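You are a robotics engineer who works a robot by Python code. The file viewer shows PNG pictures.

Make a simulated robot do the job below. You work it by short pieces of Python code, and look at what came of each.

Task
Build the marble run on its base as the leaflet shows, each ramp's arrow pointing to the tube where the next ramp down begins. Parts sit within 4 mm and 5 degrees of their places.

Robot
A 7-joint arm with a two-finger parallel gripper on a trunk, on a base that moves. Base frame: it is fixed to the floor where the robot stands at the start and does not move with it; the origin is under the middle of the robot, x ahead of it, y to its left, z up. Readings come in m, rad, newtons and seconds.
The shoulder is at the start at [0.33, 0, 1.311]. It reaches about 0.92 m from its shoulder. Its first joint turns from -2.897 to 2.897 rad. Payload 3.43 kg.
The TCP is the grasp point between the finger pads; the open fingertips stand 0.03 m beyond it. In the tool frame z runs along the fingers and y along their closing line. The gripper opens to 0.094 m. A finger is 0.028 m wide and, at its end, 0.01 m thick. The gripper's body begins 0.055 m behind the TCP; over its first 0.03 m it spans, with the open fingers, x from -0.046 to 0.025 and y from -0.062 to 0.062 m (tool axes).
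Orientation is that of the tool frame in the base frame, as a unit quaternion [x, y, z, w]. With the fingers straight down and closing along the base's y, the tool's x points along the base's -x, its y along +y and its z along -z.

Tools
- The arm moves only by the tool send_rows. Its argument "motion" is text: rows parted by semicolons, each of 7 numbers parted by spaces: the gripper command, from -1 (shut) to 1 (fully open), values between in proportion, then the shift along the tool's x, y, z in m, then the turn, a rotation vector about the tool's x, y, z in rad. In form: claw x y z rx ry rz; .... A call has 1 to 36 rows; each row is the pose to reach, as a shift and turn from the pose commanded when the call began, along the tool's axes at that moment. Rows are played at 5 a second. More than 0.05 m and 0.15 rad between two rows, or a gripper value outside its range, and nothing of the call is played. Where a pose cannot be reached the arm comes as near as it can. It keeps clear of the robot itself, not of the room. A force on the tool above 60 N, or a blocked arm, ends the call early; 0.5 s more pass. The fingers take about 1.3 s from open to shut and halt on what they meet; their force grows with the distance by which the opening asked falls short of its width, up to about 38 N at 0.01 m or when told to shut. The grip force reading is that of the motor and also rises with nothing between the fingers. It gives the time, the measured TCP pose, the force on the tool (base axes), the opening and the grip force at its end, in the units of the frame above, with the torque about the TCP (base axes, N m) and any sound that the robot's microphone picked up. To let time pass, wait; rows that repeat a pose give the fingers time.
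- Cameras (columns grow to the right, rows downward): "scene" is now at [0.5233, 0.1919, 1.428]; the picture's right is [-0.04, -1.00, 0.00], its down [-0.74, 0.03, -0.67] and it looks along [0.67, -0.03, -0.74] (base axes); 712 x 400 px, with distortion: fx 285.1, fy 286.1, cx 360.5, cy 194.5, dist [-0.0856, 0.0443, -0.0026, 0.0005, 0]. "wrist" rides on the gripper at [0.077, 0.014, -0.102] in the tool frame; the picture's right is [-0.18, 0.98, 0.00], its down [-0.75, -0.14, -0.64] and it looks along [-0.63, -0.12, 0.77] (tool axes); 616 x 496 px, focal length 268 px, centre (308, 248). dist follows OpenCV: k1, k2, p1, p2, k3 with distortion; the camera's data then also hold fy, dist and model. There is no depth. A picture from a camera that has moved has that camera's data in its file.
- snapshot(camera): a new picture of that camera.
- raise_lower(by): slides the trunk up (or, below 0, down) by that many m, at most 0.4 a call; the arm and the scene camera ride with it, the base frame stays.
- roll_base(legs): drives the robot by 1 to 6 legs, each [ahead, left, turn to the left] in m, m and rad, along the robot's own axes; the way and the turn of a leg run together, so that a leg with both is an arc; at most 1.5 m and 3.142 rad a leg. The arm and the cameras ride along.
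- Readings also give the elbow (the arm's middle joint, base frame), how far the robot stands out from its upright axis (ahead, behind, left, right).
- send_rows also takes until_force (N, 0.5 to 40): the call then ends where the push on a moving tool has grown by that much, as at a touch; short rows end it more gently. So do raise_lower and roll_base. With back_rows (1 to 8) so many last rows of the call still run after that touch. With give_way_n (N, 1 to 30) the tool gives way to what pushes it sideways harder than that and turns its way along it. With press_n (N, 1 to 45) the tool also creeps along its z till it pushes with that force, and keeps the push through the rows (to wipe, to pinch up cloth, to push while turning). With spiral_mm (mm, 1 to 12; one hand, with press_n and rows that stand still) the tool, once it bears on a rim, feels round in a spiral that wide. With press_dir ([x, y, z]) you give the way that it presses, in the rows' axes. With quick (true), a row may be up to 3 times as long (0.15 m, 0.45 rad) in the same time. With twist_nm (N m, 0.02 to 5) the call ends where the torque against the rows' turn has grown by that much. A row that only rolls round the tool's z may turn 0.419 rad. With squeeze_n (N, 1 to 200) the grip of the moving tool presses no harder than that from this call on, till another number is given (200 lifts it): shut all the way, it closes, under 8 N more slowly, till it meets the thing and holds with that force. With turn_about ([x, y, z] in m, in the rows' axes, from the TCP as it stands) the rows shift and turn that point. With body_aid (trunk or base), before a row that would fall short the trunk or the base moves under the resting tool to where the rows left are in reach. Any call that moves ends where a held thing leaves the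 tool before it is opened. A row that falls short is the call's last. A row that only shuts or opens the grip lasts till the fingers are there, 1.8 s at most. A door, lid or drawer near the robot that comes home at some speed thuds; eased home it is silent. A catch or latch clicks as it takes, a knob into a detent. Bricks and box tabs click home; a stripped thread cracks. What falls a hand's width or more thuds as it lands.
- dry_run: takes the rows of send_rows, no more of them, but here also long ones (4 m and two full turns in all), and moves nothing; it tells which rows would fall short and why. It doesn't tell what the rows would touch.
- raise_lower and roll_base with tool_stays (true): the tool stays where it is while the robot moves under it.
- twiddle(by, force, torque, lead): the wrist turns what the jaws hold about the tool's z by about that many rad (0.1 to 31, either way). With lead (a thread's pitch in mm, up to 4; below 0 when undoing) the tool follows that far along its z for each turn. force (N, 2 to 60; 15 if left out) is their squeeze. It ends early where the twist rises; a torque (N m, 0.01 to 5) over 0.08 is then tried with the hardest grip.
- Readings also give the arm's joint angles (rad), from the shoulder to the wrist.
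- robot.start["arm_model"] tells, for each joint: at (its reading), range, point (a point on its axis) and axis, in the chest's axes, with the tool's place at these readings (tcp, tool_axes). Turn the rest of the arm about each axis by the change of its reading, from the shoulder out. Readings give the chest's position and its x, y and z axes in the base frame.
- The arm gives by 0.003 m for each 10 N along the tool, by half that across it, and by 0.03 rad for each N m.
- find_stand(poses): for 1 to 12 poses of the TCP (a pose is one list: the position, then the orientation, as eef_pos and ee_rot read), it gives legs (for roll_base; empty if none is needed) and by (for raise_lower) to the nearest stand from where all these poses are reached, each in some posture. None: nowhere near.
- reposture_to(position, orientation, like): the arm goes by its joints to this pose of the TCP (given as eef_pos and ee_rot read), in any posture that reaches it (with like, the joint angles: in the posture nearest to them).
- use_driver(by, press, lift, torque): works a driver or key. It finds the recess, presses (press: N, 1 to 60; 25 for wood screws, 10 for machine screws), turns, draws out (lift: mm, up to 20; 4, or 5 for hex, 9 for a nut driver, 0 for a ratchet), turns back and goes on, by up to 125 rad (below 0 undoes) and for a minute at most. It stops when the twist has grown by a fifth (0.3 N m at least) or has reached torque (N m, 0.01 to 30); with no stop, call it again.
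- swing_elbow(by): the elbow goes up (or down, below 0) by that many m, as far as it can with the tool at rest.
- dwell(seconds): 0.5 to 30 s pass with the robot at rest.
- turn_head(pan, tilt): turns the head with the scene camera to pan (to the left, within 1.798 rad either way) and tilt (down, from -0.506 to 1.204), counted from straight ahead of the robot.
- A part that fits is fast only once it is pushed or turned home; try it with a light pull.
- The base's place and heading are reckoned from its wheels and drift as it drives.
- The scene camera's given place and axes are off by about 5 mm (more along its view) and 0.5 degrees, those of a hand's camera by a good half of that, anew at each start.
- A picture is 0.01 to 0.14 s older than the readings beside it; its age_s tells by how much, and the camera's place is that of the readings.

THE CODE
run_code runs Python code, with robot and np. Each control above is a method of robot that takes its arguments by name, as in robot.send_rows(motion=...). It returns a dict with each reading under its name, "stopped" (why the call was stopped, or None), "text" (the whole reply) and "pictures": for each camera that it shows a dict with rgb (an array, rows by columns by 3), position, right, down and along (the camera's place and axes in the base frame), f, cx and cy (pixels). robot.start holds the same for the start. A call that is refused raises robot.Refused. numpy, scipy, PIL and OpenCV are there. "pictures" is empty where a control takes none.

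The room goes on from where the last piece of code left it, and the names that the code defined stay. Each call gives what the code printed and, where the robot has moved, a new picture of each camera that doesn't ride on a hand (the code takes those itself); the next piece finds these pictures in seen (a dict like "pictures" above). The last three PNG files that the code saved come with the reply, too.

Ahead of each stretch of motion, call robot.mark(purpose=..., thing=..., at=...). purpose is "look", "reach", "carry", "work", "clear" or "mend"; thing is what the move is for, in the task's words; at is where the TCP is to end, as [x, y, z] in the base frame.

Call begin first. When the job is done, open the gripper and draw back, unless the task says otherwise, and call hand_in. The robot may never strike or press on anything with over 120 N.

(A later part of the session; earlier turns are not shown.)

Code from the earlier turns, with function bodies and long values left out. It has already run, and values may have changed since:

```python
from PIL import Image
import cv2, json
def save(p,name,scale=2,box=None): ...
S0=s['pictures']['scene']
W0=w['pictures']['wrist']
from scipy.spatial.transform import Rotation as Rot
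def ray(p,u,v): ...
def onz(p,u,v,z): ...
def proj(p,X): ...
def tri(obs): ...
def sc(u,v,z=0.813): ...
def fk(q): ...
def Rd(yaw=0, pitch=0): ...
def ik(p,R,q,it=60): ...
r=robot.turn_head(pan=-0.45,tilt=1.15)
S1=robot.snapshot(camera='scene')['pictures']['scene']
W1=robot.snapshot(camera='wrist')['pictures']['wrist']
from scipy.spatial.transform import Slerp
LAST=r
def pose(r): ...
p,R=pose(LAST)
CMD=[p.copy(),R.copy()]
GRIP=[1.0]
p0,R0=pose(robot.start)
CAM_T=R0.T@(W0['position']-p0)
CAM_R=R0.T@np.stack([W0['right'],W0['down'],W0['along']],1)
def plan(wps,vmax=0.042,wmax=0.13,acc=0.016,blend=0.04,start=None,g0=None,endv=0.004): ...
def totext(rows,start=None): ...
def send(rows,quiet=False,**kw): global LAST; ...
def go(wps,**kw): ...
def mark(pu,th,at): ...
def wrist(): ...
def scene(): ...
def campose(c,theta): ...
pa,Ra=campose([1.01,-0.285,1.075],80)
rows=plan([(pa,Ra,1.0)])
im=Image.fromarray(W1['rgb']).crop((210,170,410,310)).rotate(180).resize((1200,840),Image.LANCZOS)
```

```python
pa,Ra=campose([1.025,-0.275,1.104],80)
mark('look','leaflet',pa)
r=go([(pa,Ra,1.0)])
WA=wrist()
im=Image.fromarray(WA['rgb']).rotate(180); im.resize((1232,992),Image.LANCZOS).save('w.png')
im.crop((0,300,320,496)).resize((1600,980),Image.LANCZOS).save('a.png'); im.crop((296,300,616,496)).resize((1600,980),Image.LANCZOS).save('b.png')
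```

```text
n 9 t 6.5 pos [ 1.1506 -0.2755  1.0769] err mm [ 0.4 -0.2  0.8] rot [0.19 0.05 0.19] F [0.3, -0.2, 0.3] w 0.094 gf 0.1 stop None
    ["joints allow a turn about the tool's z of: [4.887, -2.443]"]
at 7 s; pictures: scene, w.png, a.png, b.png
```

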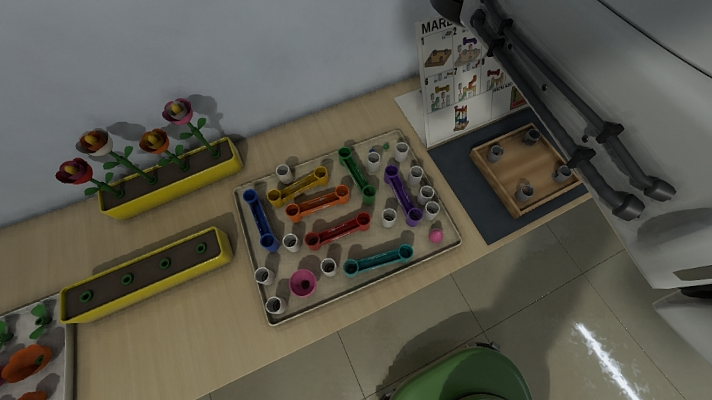

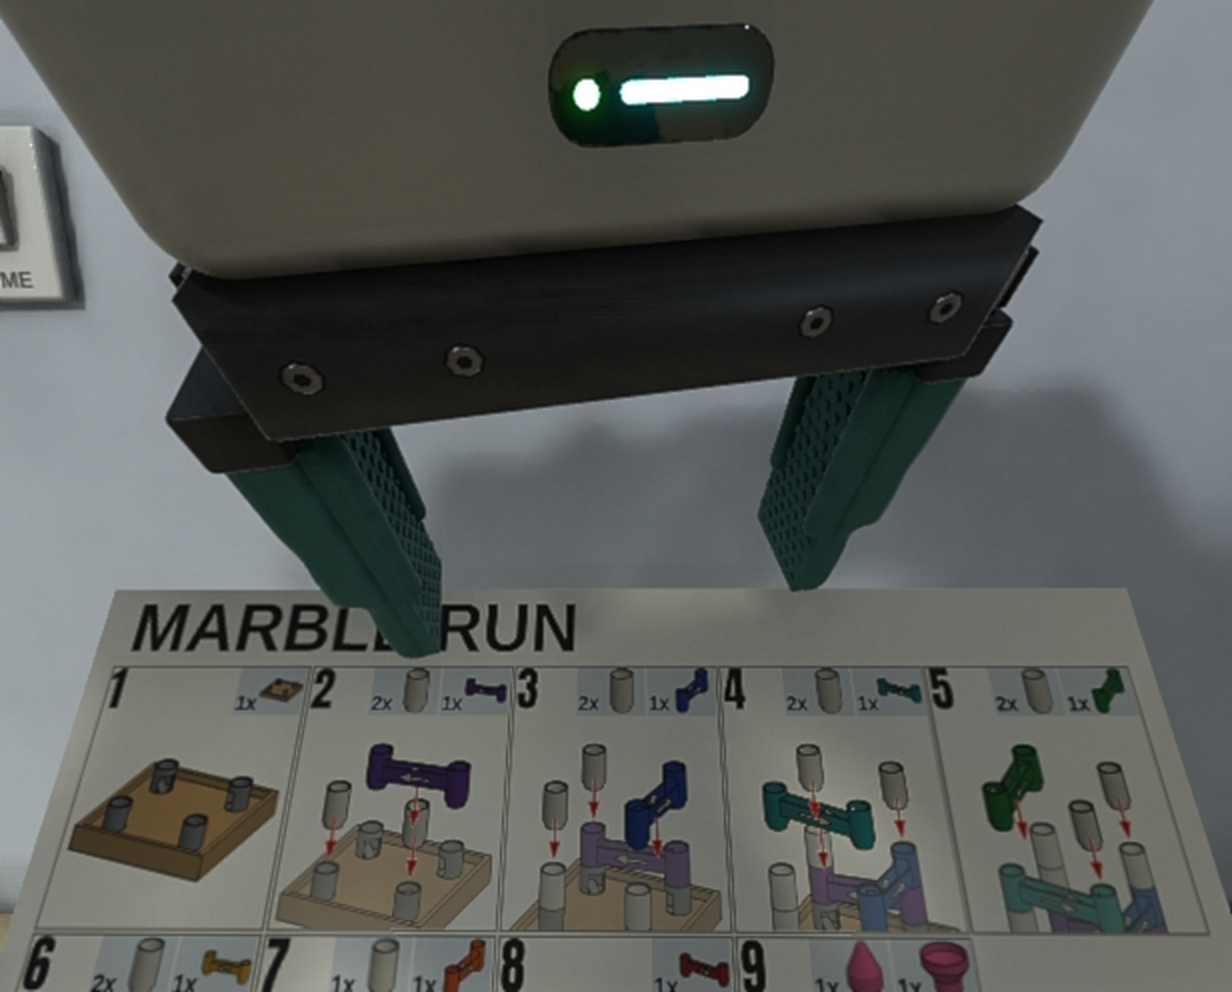

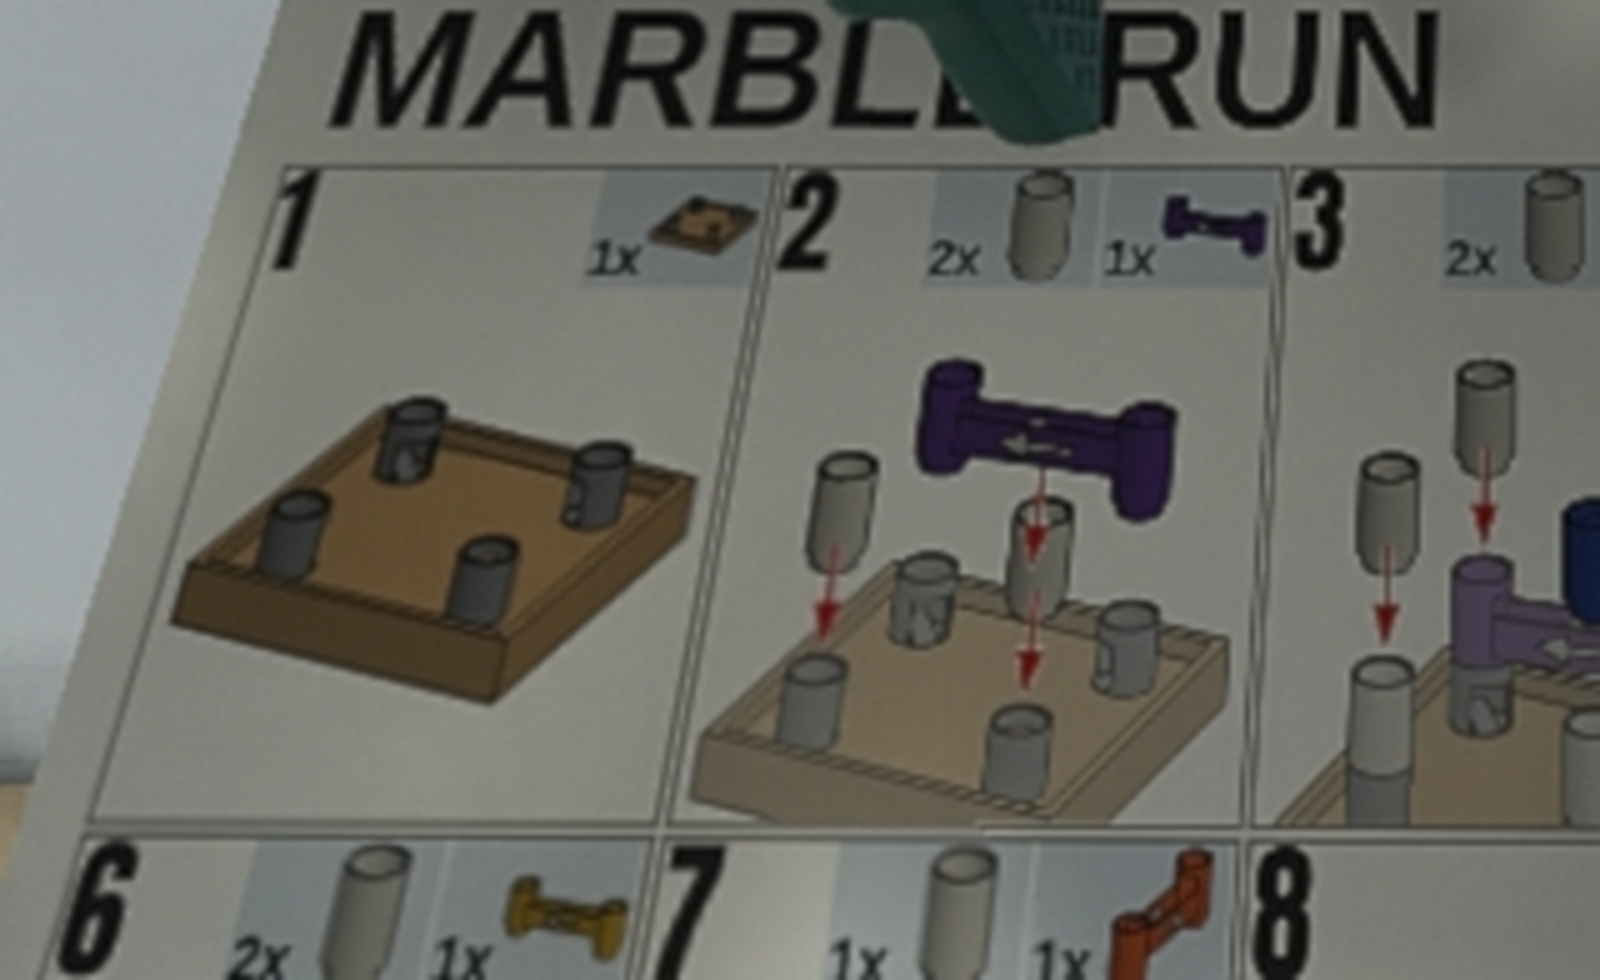

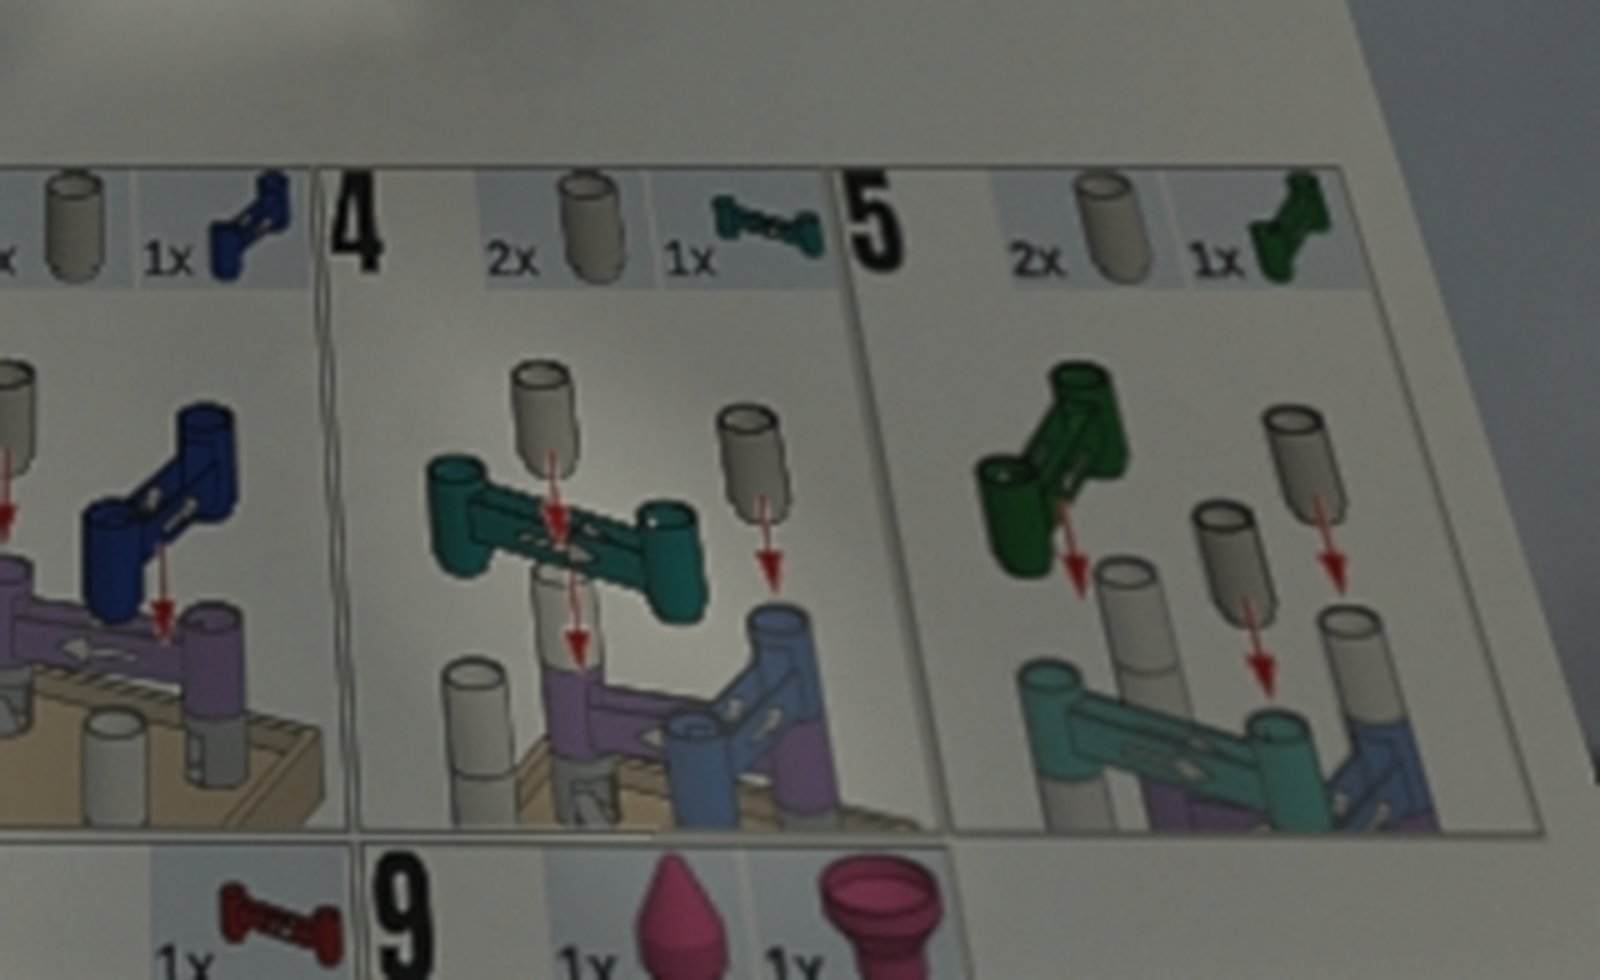

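```python
pb,Rb=campose([0.95,-0.25,1.04],76)
mark('look','leaflet',pb)
r=go([(pb,Rb,1.0)])
WB=wrist()
im=Image.fromarray(WB['rgb']).rotate(180); im.resize((1232,992),Image.LANCZOS).save('w.png')
im.crop((60,290,340,496)).resize((1680,1236),Image.LANCZOS).save('a.png'); im.crop((280,290,560,496)).resize((1680,1236),Image.LANCZOS).save('b.png')
```

```text
n 6 t 8.2 pos [ 1.0728 -0.2485  1.0032] err mm [-0.2  1.8 -0.3] rot [ 0.13 -0.21  0.05] F [-0.2, -0.1, 0.2] w 0.094 gf 0.1 stop None
    ["joints allow a turn about the tool's z of: [5.236, -2.269]"]
at 8 s; pictures: scene, w.png, a.png, b.png
```

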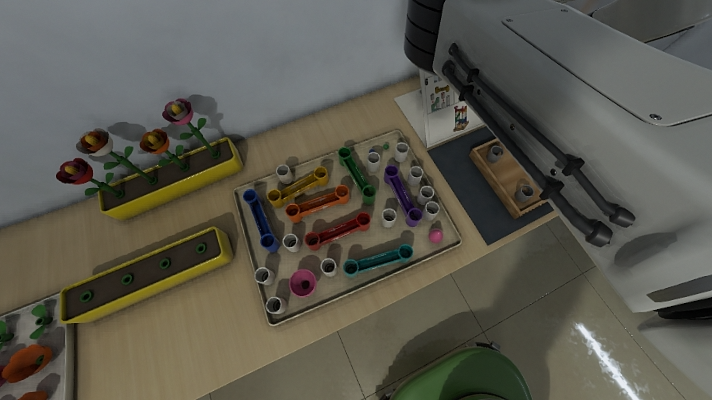

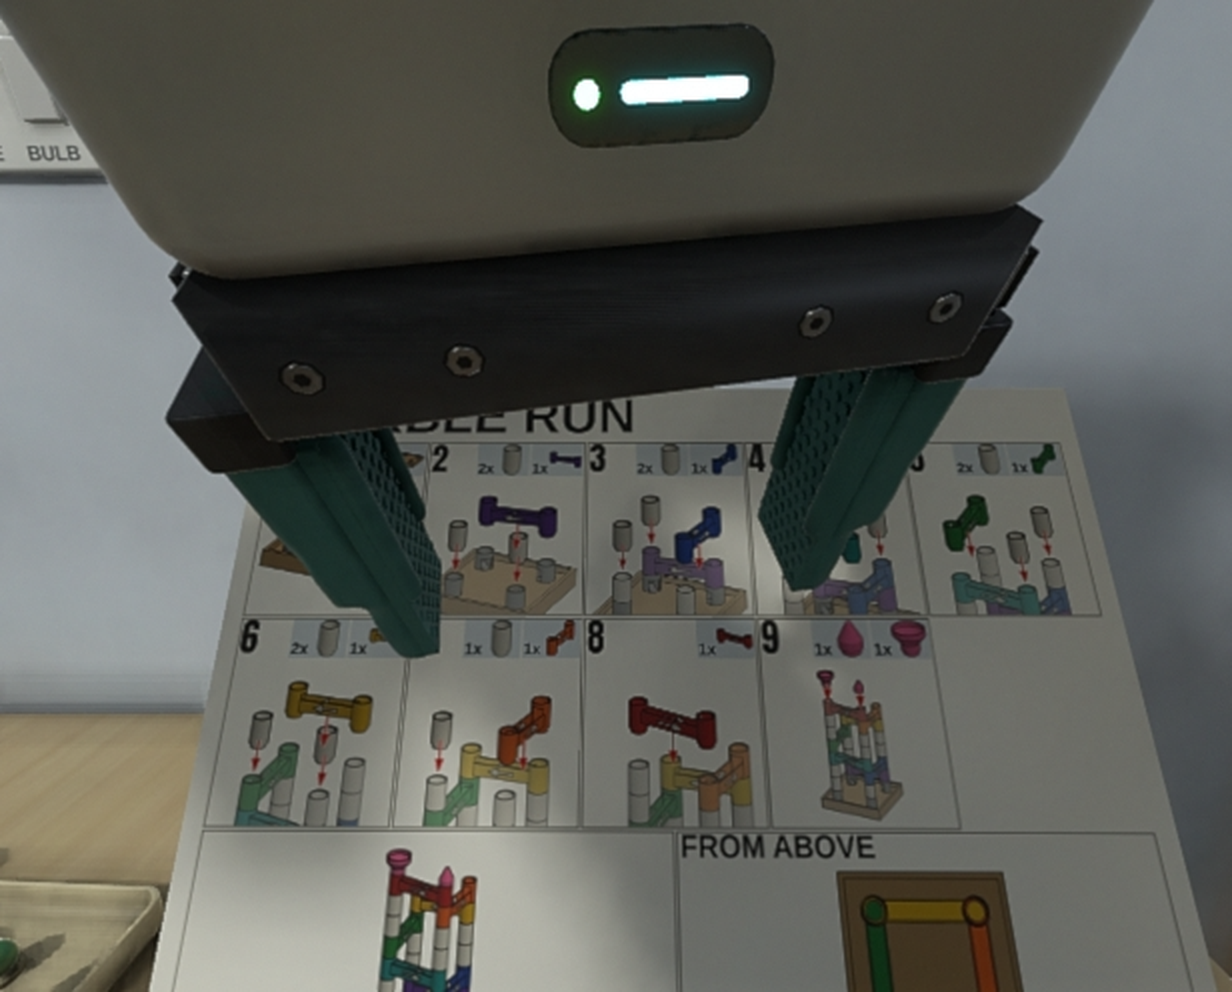

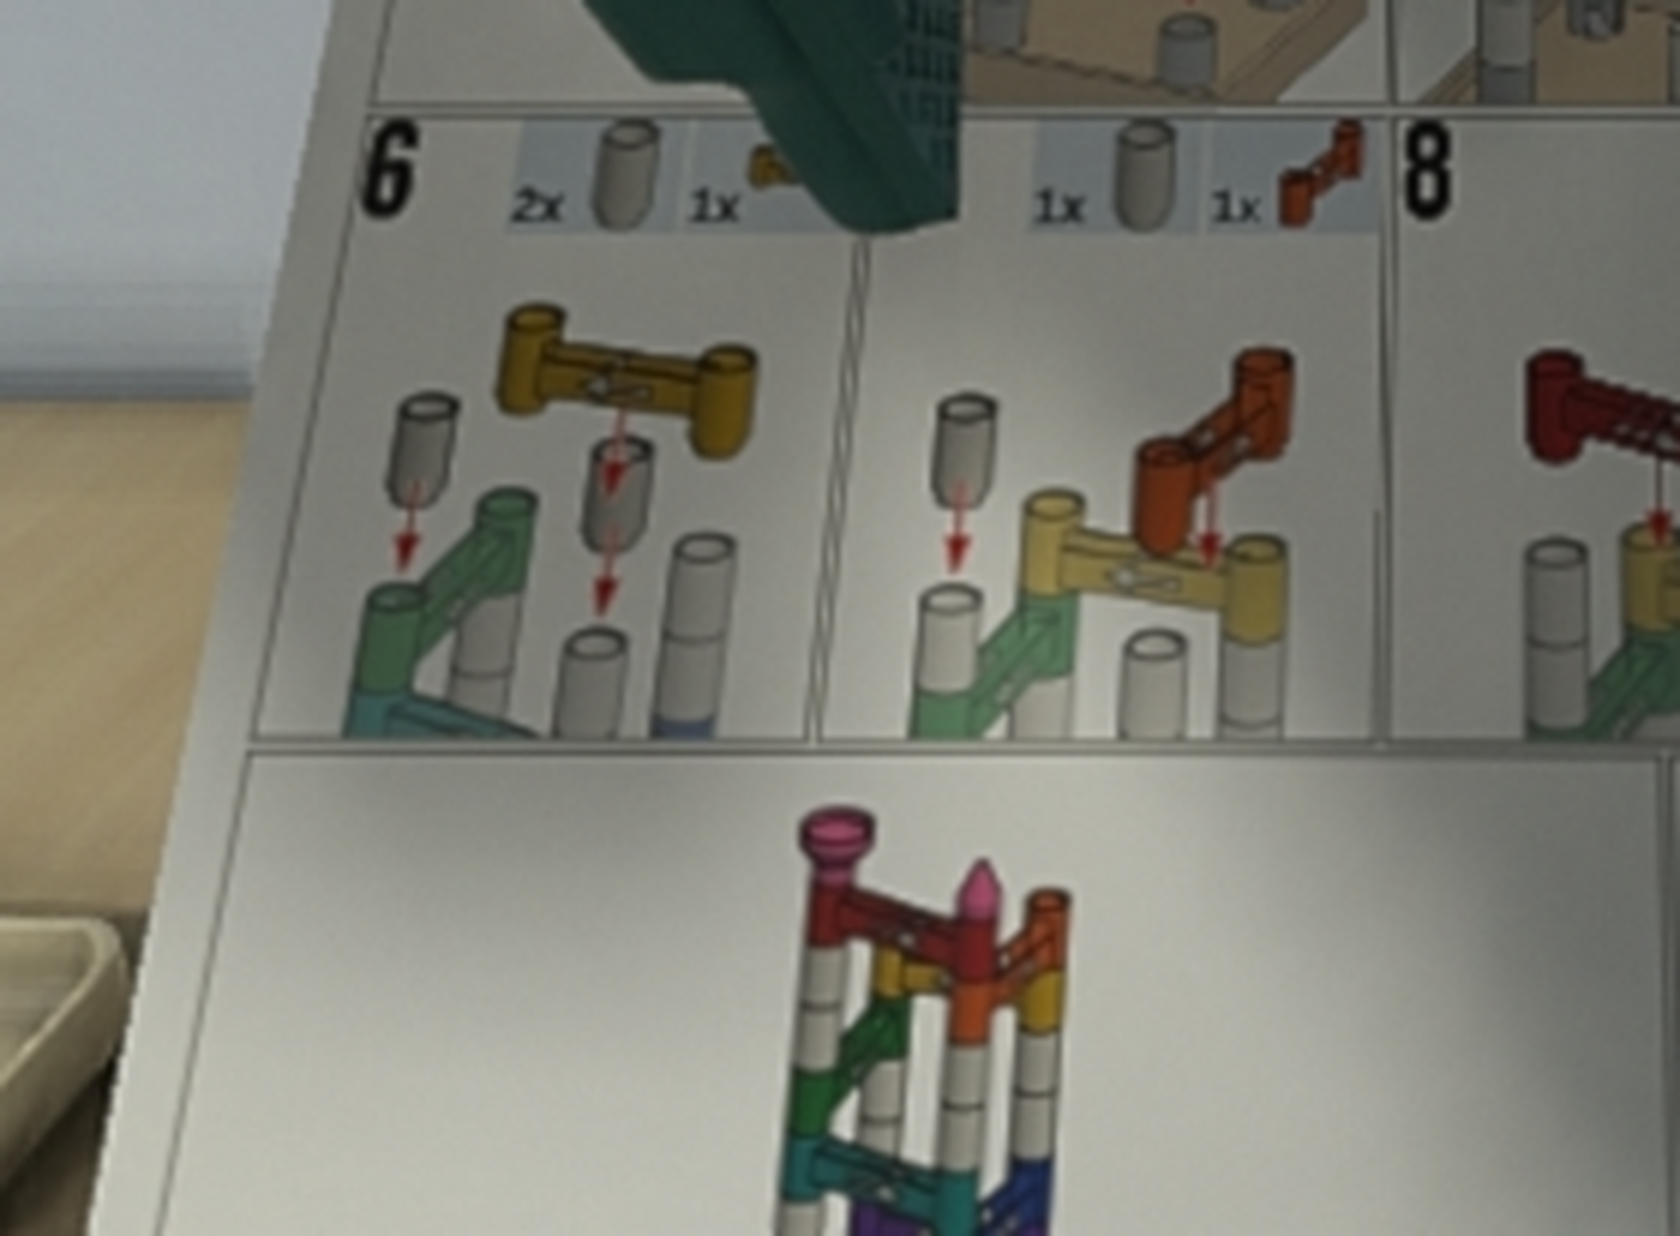

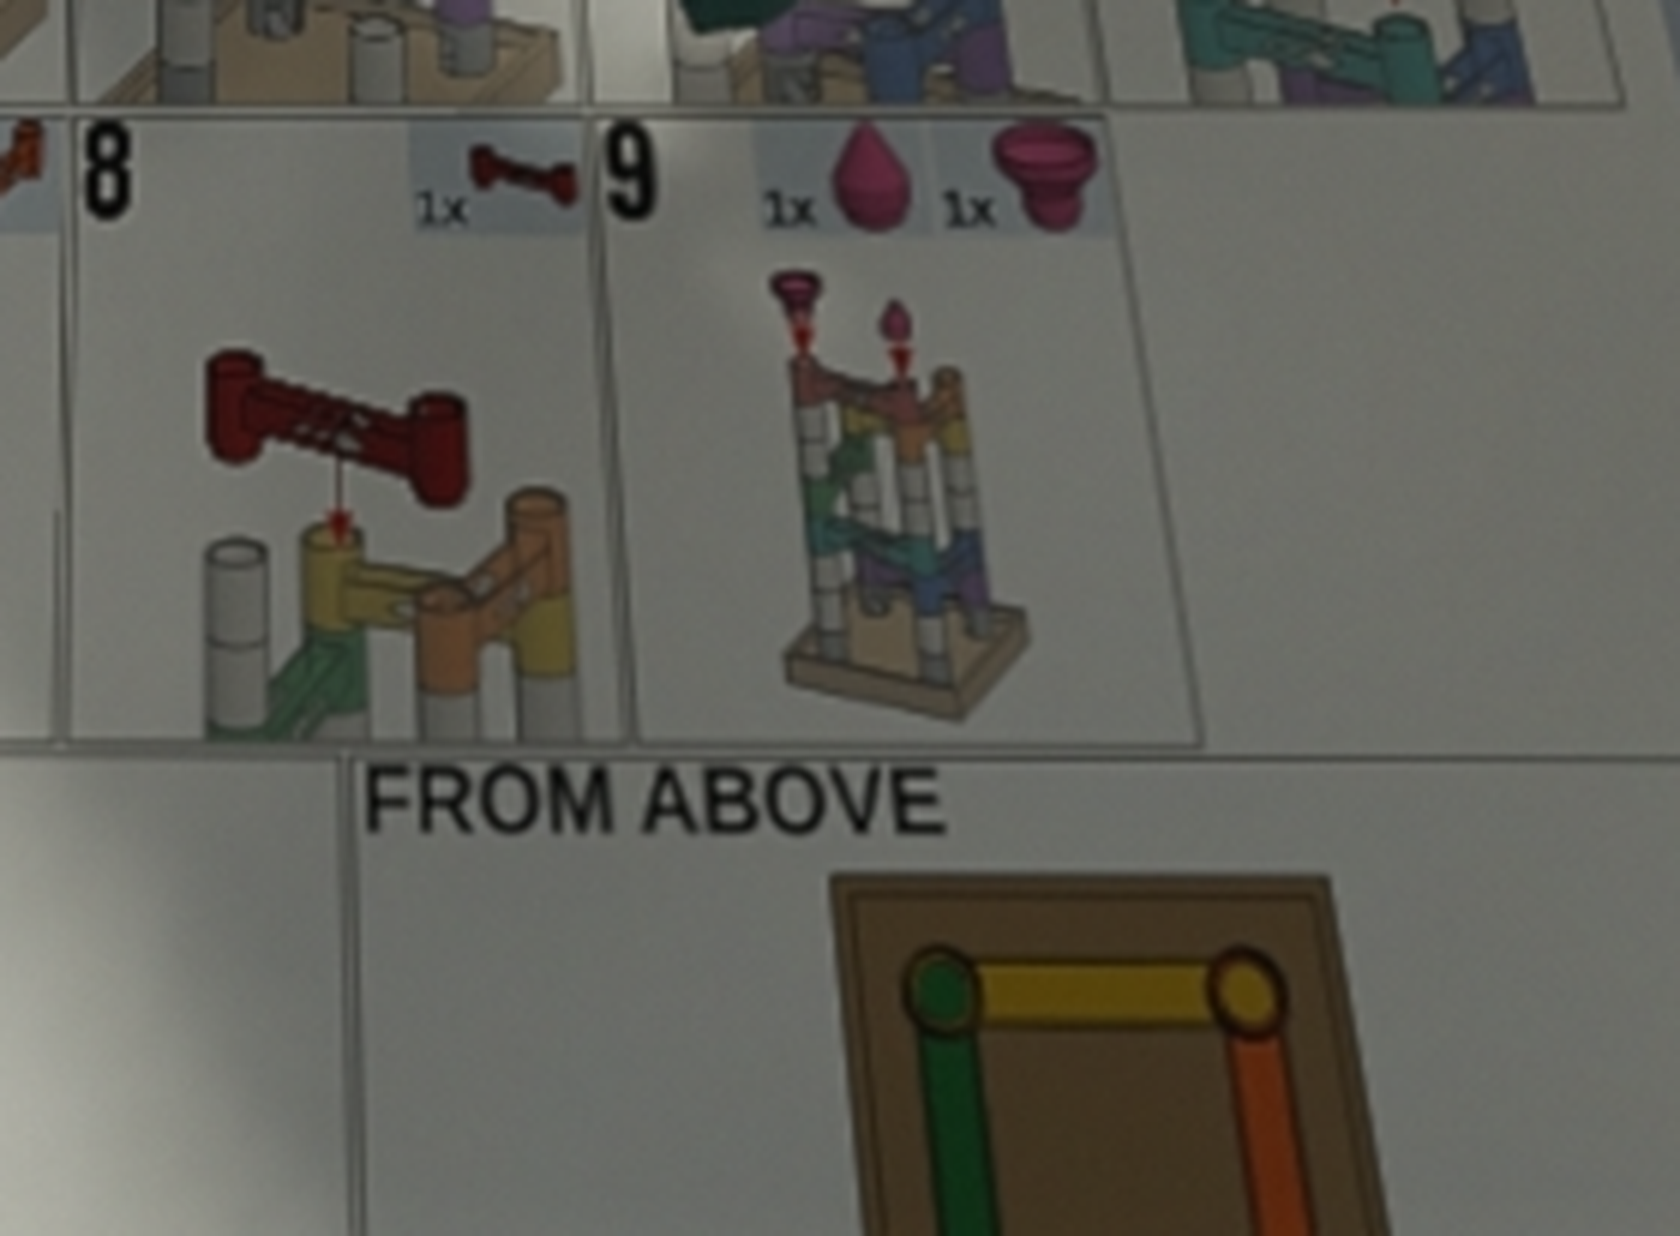

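```python
from scipy.ndimage import map_coordinates, gaussian_filter
def rect(p,c,z,half=(0.05,0.05),res=0.00025):
    # top view: up = +x, left = +y
    xs=c[0]+np.arange(half[0],-half[0],-res); ys=c[1]+np.arange(half[1],-half[1],-res)
    X,Y=np.meshgrid(xs,ys,indexing='ij'); uv=proj(p,np.stack([X.ravel(),Y.ravel(),np.full(X.size,z)],1))-0.5
    return cv2.remap(p['rgb'],uv[:,0].reshape(X.shape).astype(np.float32),uv[:,1].reshape(X.shape).astype(np.float32),cv2.INTER_CUBIC)
Image.fromarray(rect(W1,(1.02,-0.07),0.812,(0.2,0.32),0.0004)).save('a.png')
Image.fromarray(rect(S1,(1.02,0.21),0.812,(0.2,0.26),0.0004)).save('b.png')
save(W1,'w.png',5,(190,150,540,320))
for w in (W0,W1,WA,WB):
    p,R=w.get('tcp',(p0,R0)); print(R.T@(w['position']-p), np.degrees(Rot.from_matrix(R.T@np.stack([w['right'],w['down'],w['along']],1)@CAM_R.T).as_rotvec()))
```

```text
[ 0.0765  0.0147 -0.1019] [ 0. -0. -0.]
[ 0.0772  0.0159 -0.1012] [-0.0546  0.1156  0.0788]
[ 0.0793  0.0162 -0.1005] [0.0052 0.0762 0.1103]
[ 0.078   0.0149 -0.0999] [ 0.0399 -0.0413 -0.0172]
at 8 s; pictures: a.png, b.png, w.png
```

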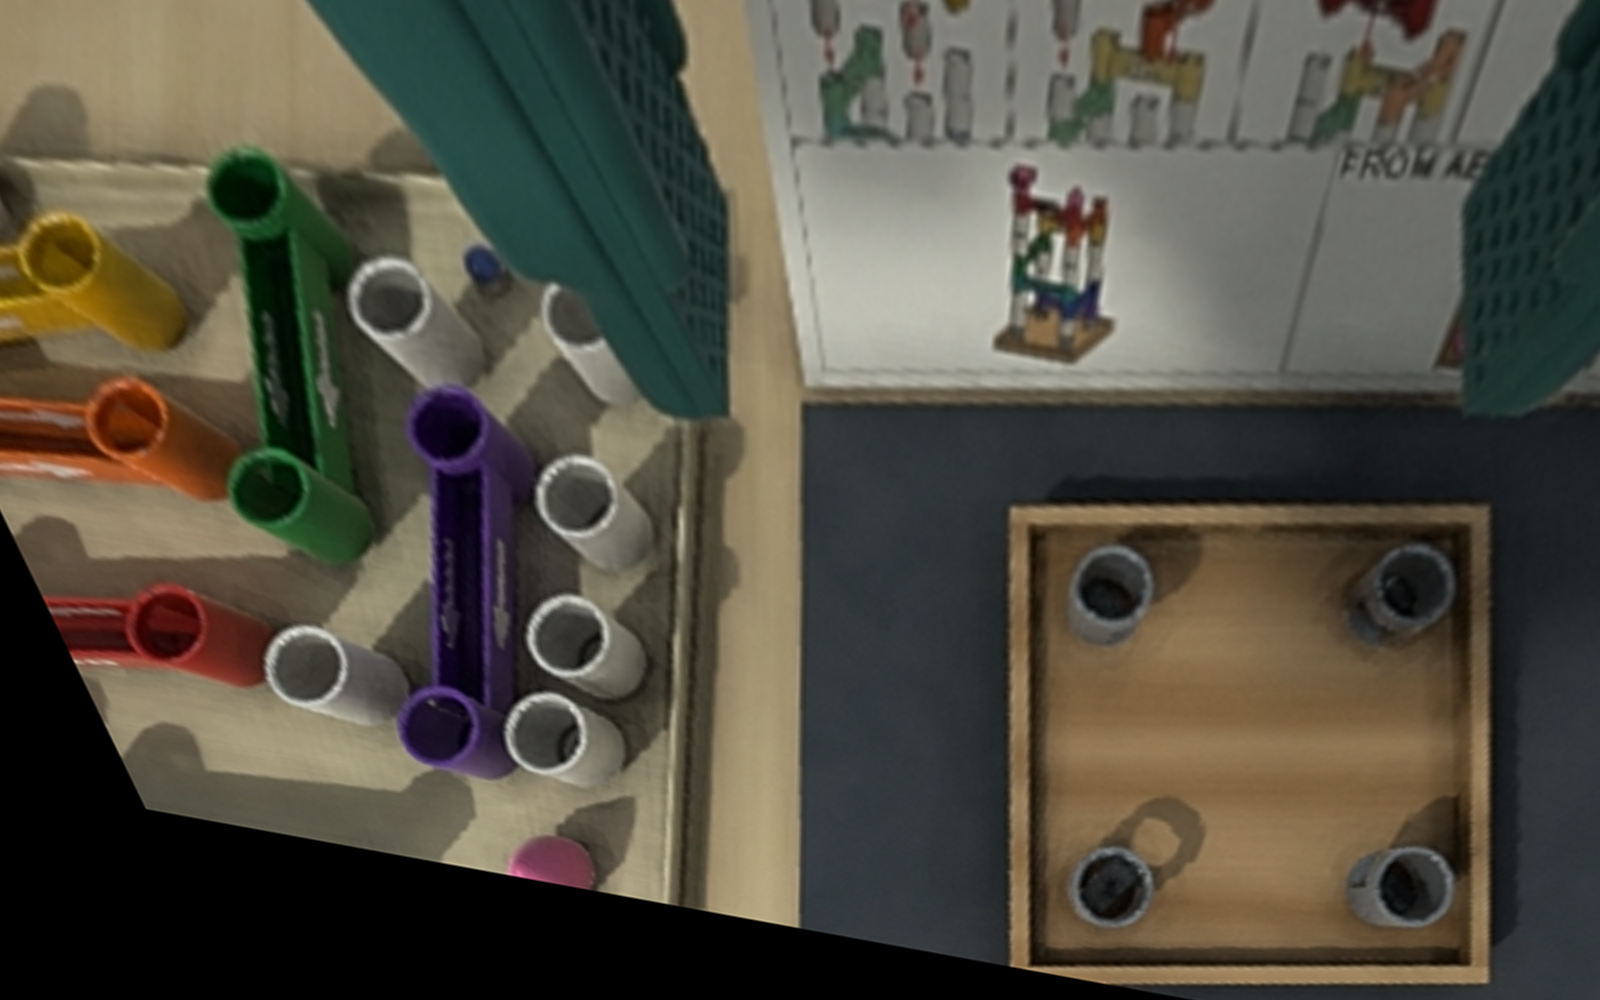

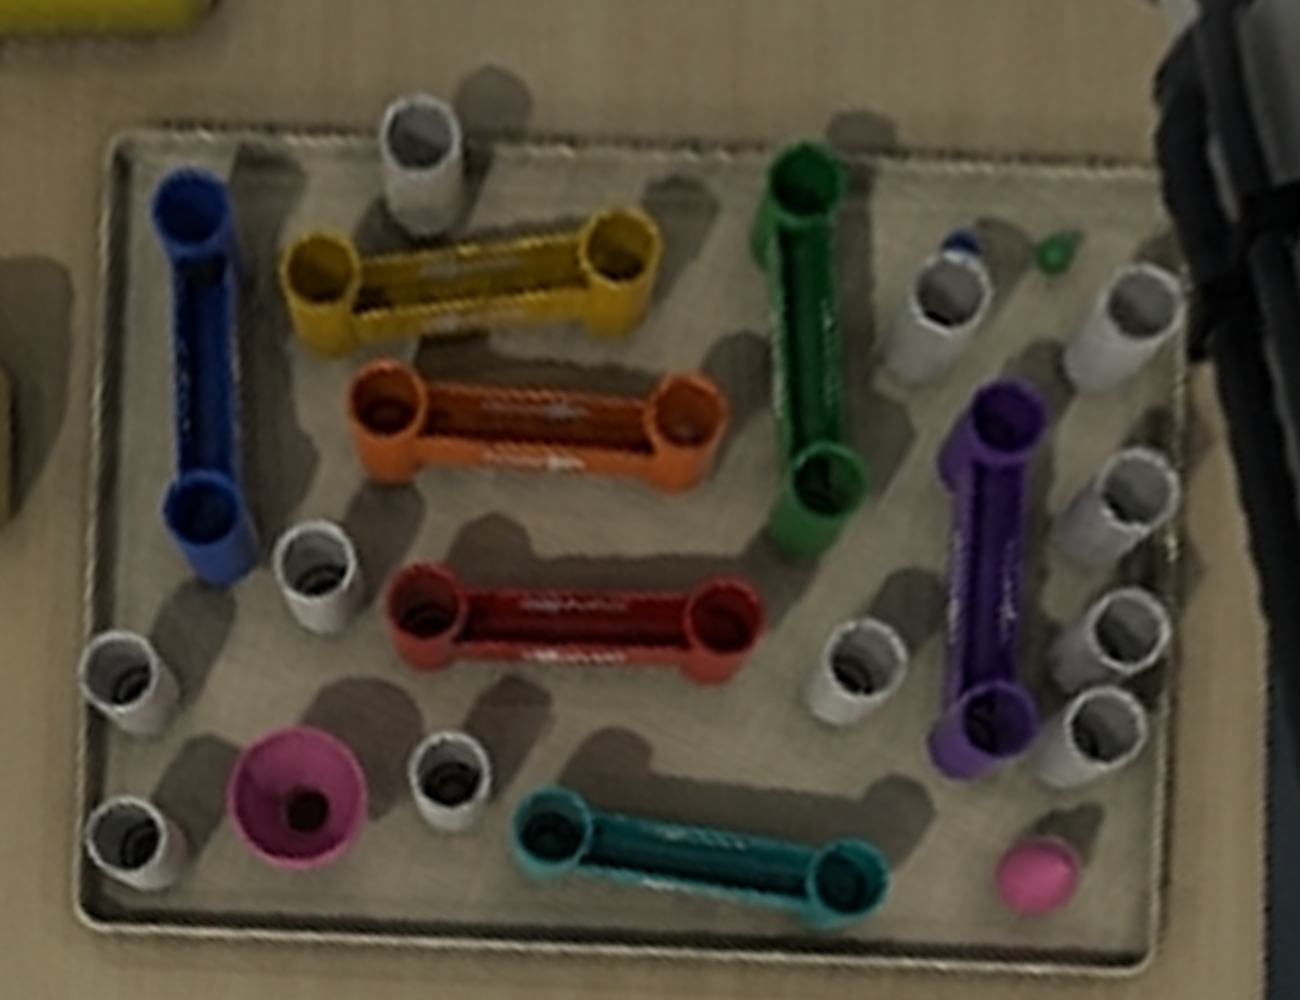

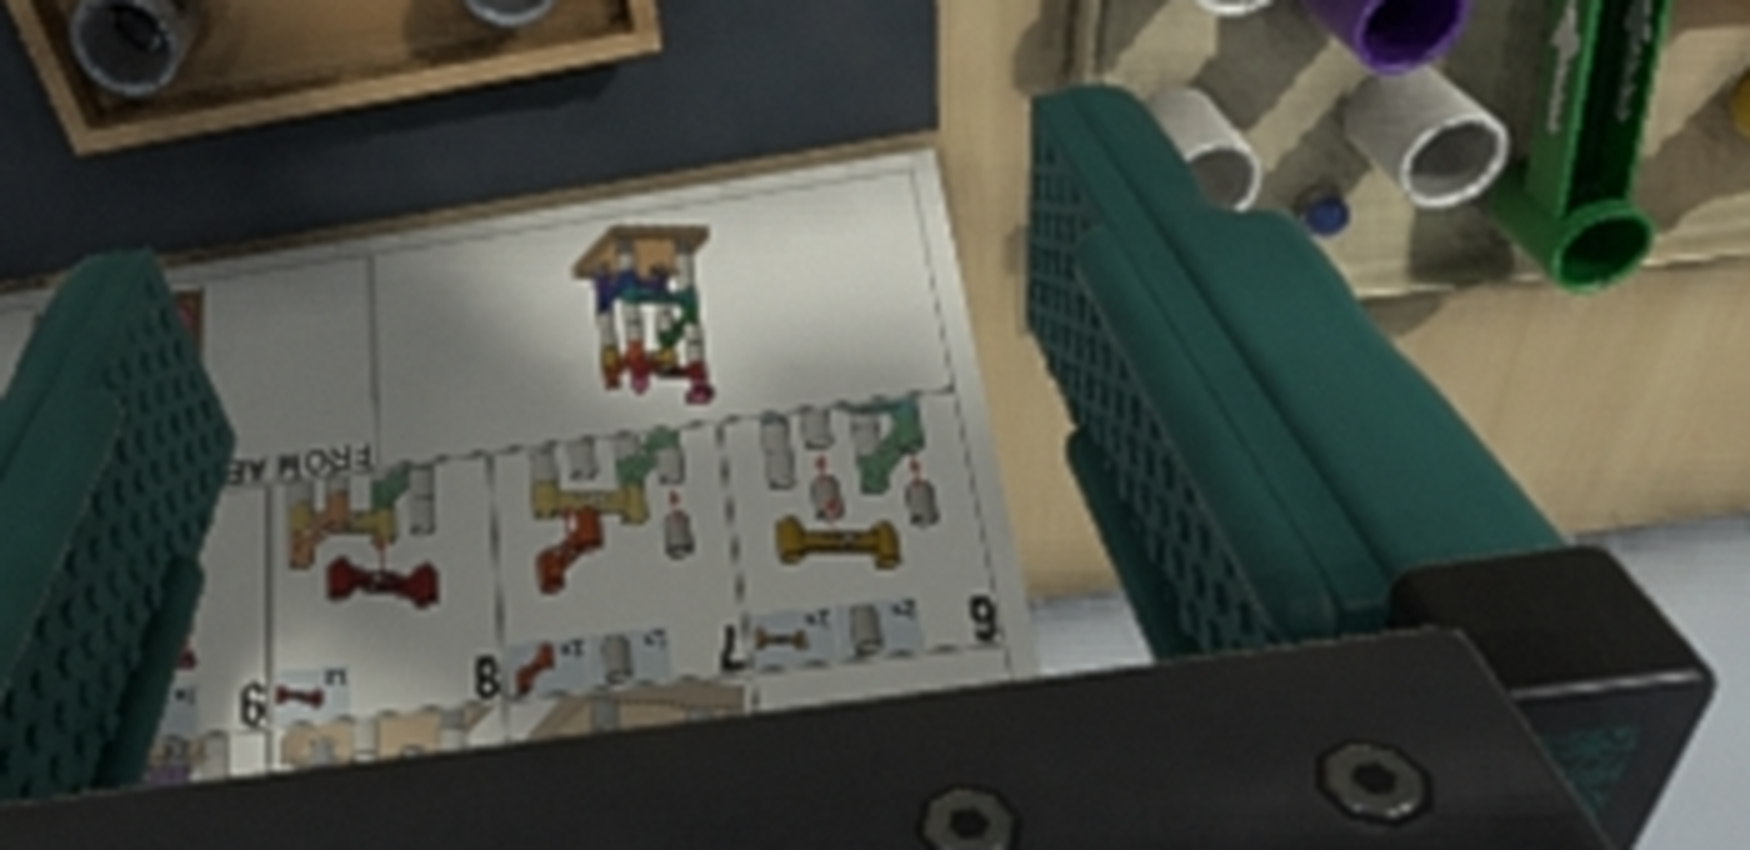

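```python
print(WA['position']-[1.025,-0.275,1.104],WB['position']-[0.95,-0.25,1.04])
TC=dict(position=np.array([0.077,0.0147,-0.1015]),right=CAM_R[:,0],down=CAM_R[:,1],along=CAM_R[:,2],f=268.5,cx=308,cy=248)
def onax(u,v,ax,val):
    o,d=ray(TC,190+u/5,150+v/5); return (o+d*(val-o[ax])/d[ax]*1)*1000
for n,(u,v) in dict(tipnear=(1033,98),tipfar=(1030,330),nearstep=(1082,240),farstep=(1068,440),nearup=(1290,640)).items(): print('R y=47',n,onax(u,v,1,0.047))
for n,(u,v) in dict(tipnear=(152,252),tipfar=(235,440),nearstep=(118,400),farstep=(203,572)).items(): print('L y=-47',n,onax(u,v,1,-0.047))
for n,(u,v) in dict(a=(1033,98),b=(1135,95),c=(1205,203),d=(1290,220),e=(1400,355),f=(1560,540),g=(1715,680)).items(): print('R x=10',n,onax(u,v,0,0.010),onax(u,v,0,0.014))
def samp(p,X):
    uv=proj(p,X)-0.5
    if '_f' not in p: p['_f']=gaussian_filter(np.sqrt(p['rgb'].astype(float)+4),(0.5,0.5,0))
    return np.stack([map_coordinates(p['_f'][...,k],[uv[:,1],uv[:,0]],order=1,mode='nearest') for k in range(3)],1)
def profile(p,c,rs,n=72):
    a=np.arange(n)*2*np.pi/n; D=np.stack([np.cos(a),np.sin(a),0*a],1)
    return np.array([samp(p,np.array(c)+r*D) for r in rs])
from scipy.optimize import minimize
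def ringscore(p,c,ri,ro,d):
    P=profile(p,c,[ri-d,ri+d,ro-d,ro+d])
    return np.sqrt(np.linalg.norm(P[1]-P[0],axis=1)+0.1).mean()+np.sqrt(np.linalg.norm(P[3]-P[2],axis=1)+0.1).mean()
for n,(px,py) in dict(T4=(578,496),T5=(568,635),T6=(546,733),T7=(306,666),FL=(1112,886),FR=(1414,886),BL=(1112,586),BR=(1414,583)).items():
    c=np.array([1.22-py*0.0004,0.25-px*0.0004,0.812])
    o=minimize(lambda x:-ringscore(W1,c+[x[0]/1e3,x[1]/1e3,0],x[2]/1e3,x[3]/1e3,0.0007),[0,0,13,16],method='Nelder-Mead',options=dict(initial_simplex=np.array([0,0,13,16])+np.vstack([np.zeros(4),np.eye(4)*0.7])))
    print(n,c+[o.x[0]/1e3,o.x[1]/1e3,0],o.x[2:],o.fun)
```

```text
[-0.001   0.0002 -0.0021] [-0.0003  0.0015 -0.0032]
R y=47 tipnear [15.1822 47.     23.6086]
R y=47 tipfar [-11.318  47.     22.366]
R y=47 nearstep [ 9.603  47.      5.5781]
R y=47 farstep [-14.3727  47.       6.626 ]
R y=47 nearup [  7.6711  47.     -42.0523]
L y=-47 tipnear [ 11.9279 -47.      29.4554]
L y=-47 tipfar [-14.5429 -47.      29.0278]
L y=-47 nearstep [  7.0668 -47.       8.2376]
L y=-47 farstep [-16.7174 -47.       7.7132]
R x=10 a [10.     49.7077 34.0965] [14.     47.6177 26.0012]
R x=10 b [10.     59.2008 30.8615] [14.     56.544  22.9594]
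R x=10 c [10.     58.3921  7.8506] [14.     55.7836  1.3222]
R x=10 d [10.     63.8224  2.884 ] [14.     60.8898 -3.3479]
R x=10 e [ 10.      63.8019 -17.8365] [ 14.      60.8705 -22.8313]
R x=10 f [ 10.      64.2763 -38.5971] [ 14.      61.3165 -42.3525]
R x=10 g [ 10.      66.1516 -50.659 ] [ 14.      63.0798 -53.6943]
T4 [1.0212 0.0192 0.812 ] [13.1559 16.6418] -3.690621407639793
T5 [0.9655 0.0227 0.812 ] [13.2366 16.554 ] -4.286715780366409
T6 [0.9265 0.0316 0.812 ] [13.3397 16.4884] -4.376973568080853
T7 [0.9534 0.1275 0.812 ] [13.325  16.4144] -3.9800215468783877
FL [ 0.865  -0.1947  0.812 ] [13.057  16.3014] -3.5047567553677537
FR [ 0.8654 -0.3151  0.812 ] [13.262  16.4501] -3.458247583949441
BL [ 0.9854 -0.1947  0.812 ] [13.0842 16.6174] -3.081240223233888
BR [ 0.9861 -0.3152  0.812 ] [13.0461 16.6802] -2.813117336888491
at 8 s; pictures: none, as the robot has not moved
```

```python
def gw(w): return 2*w/0.094-1
def fitring(p,c,ri=0.0134,ro=0.0163,d=0.0007,span=0.003,step=0.001):
    c=np.array(c,float); g=np.arange(-span,span+1e-9,step)
    best=max(((ringscore(p,c+[a,b,0],ri,ro,d*1.3),a,b) for a in g for b in g))
    x0=np.array(best[1:])*1e3
    o=minimize(lambda x:-ringscore(p,c+[x[0]/1e3,x[1]/1e3,0],ri,ro,d),x0,method='Nelder-Mead',options=dict(initial_simplex=x0+np.vstack([np.zeros(2),np.eye(2)*0.5]),xatol=0.02,fatol=1e-4))
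    return c+[o.x[0]/1e3,o.x[1]/1e3,0],-o.fun
def s1(px,py): return np.array([1.22-py*0.0004,0.47-px*0.0004,0.812])
PS={}
for n,(px,py) in dict(T1=(421,134),T2=(951,290),T3=(1142,303),T4=(1138,488),T5=(1129,627),T6=(1106,726),T7=(866,658),T8=(316,561),T9=(120,671),T10=(127,837),T11=(450,771),
    blueA=(190,209),blueB=(203,511),yellowA=(320,268),yellowB=(620,247),orangeA=(387,400),orangeB=(687,412),redA=(427,602),redB=(726,617),greenA=(806,182),greenB=(826,483),purpleA=(1008,417),purpleB=(996,719),tealA=(552,827),tealB=(847,878)).items():
    PS[n],s_=fitring(S1,s1(px,py),d=0.001,span=0.001)
PW={}
for n,(px,py) in dict(T2=(390,297),T4=(578,496),T5=(568,635),T6=(546,733),T7=(306,666),FL=(1112,886),FR=(1414,886),BL=(1112,586),BR=(1414,583),purpleA=(448,426),purpleB=(438,727),greenA=(246,186),greenB=(269,488),redB=(166,624),orangeB=(127,416),yellowB=(60,253)).items():
    PW[n],s_=fitring(W1,[1.22-py*0.0004,0.25-px*0.0004,0.812],span=0.001)
    print(n,PW[n],((PW[n]-PS[n])*1e3).round(1) if n in PS else '')
a,b=PW['purpleA'],PW['purpleB']; mid=(a+b)/2; yaw=np.degrees(np.arctan2(*(a-b)[[1,0]])); print(mid,yaw)
h=np.array([mid[0],mid[1],0.89])
mark('reach','purple ramp',[mid[0],mid[1],0.808])
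r=go([(h+[0,-0.03,0.04],Rd(yaw),gw(0.040)),(h,Rd(yaw),gw(0.037))],blend=0.05)
W2=wrist(); save(W2,'w.png',2)
Image.fromarray(rect(W2,(1.02,0.075),0.812,(0.12,0.12),0.0002)).save('a.png')
print(W2['position'],CMD[1].T@(W2['position']-CMD[0]))
```

```text
T2 [1.1001 0.0942 0.812 ] [-5.3  5.3  0. ]
T4 [1.0213 0.0193 0.812 ] [-4.6  4.5  0. ]
T5 [0.9655 0.0228 0.812 ] [-2.5  3.6  0. ]
T6 [0.9265 0.0316 0.812 ] [-4.1  4.9  0. ]
T7 [0.9534 0.1275 0.812 ] [-2.8  4.6  0. ]
FL [ 0.865  -0.1948  0.812 ] 
FR [ 0.8654 -0.3151  0.812 ] 
BL [ 0.9855 -0.1947  0.812 ] 
BR [ 0.986  -0.3155  0.812 ] 
purpleA [1.0494 0.0713 0.812 ] [-4.1  4.3  0. ]
purpleB [0.9295 0.0747 0.812 ] [-2.1  4.   0. ]
greenA [1.145  0.1516 0.812 ] [-1.3  3.4  0. ]
greenB [1.0246 0.1427 0.812 ] [-2.3  4.3  0. ]
redB [0.9701 0.1834 0.812 ] [-2.9  2.8  0. ]
orangeB [1.0522 0.1992 0.812 ] [-1.9  3.5  0. ]
yellowB [1.1185 0.2259 0.812 ] [-2.4  3.6  0. ]
[0.9894 0.073  0.812 ] -1.5979517804867018
n 12 t 11.3 pos [0.9911 0.073  0.8887] err mm [ 1.7  0.  -1.3] rot [-0.22  0.46 -0.12] F [0.5, -0.1, -0.1] w 0.0514 gf 0.0 stop None
    ["joints allow a turn about the tool's z of: [4.189, -2.443]"]
[0.9139 0.0909 0.9901] [ 0.076   0.0158 -0.1001]
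at 12 s; pictures: scene, w.png, a.png
```

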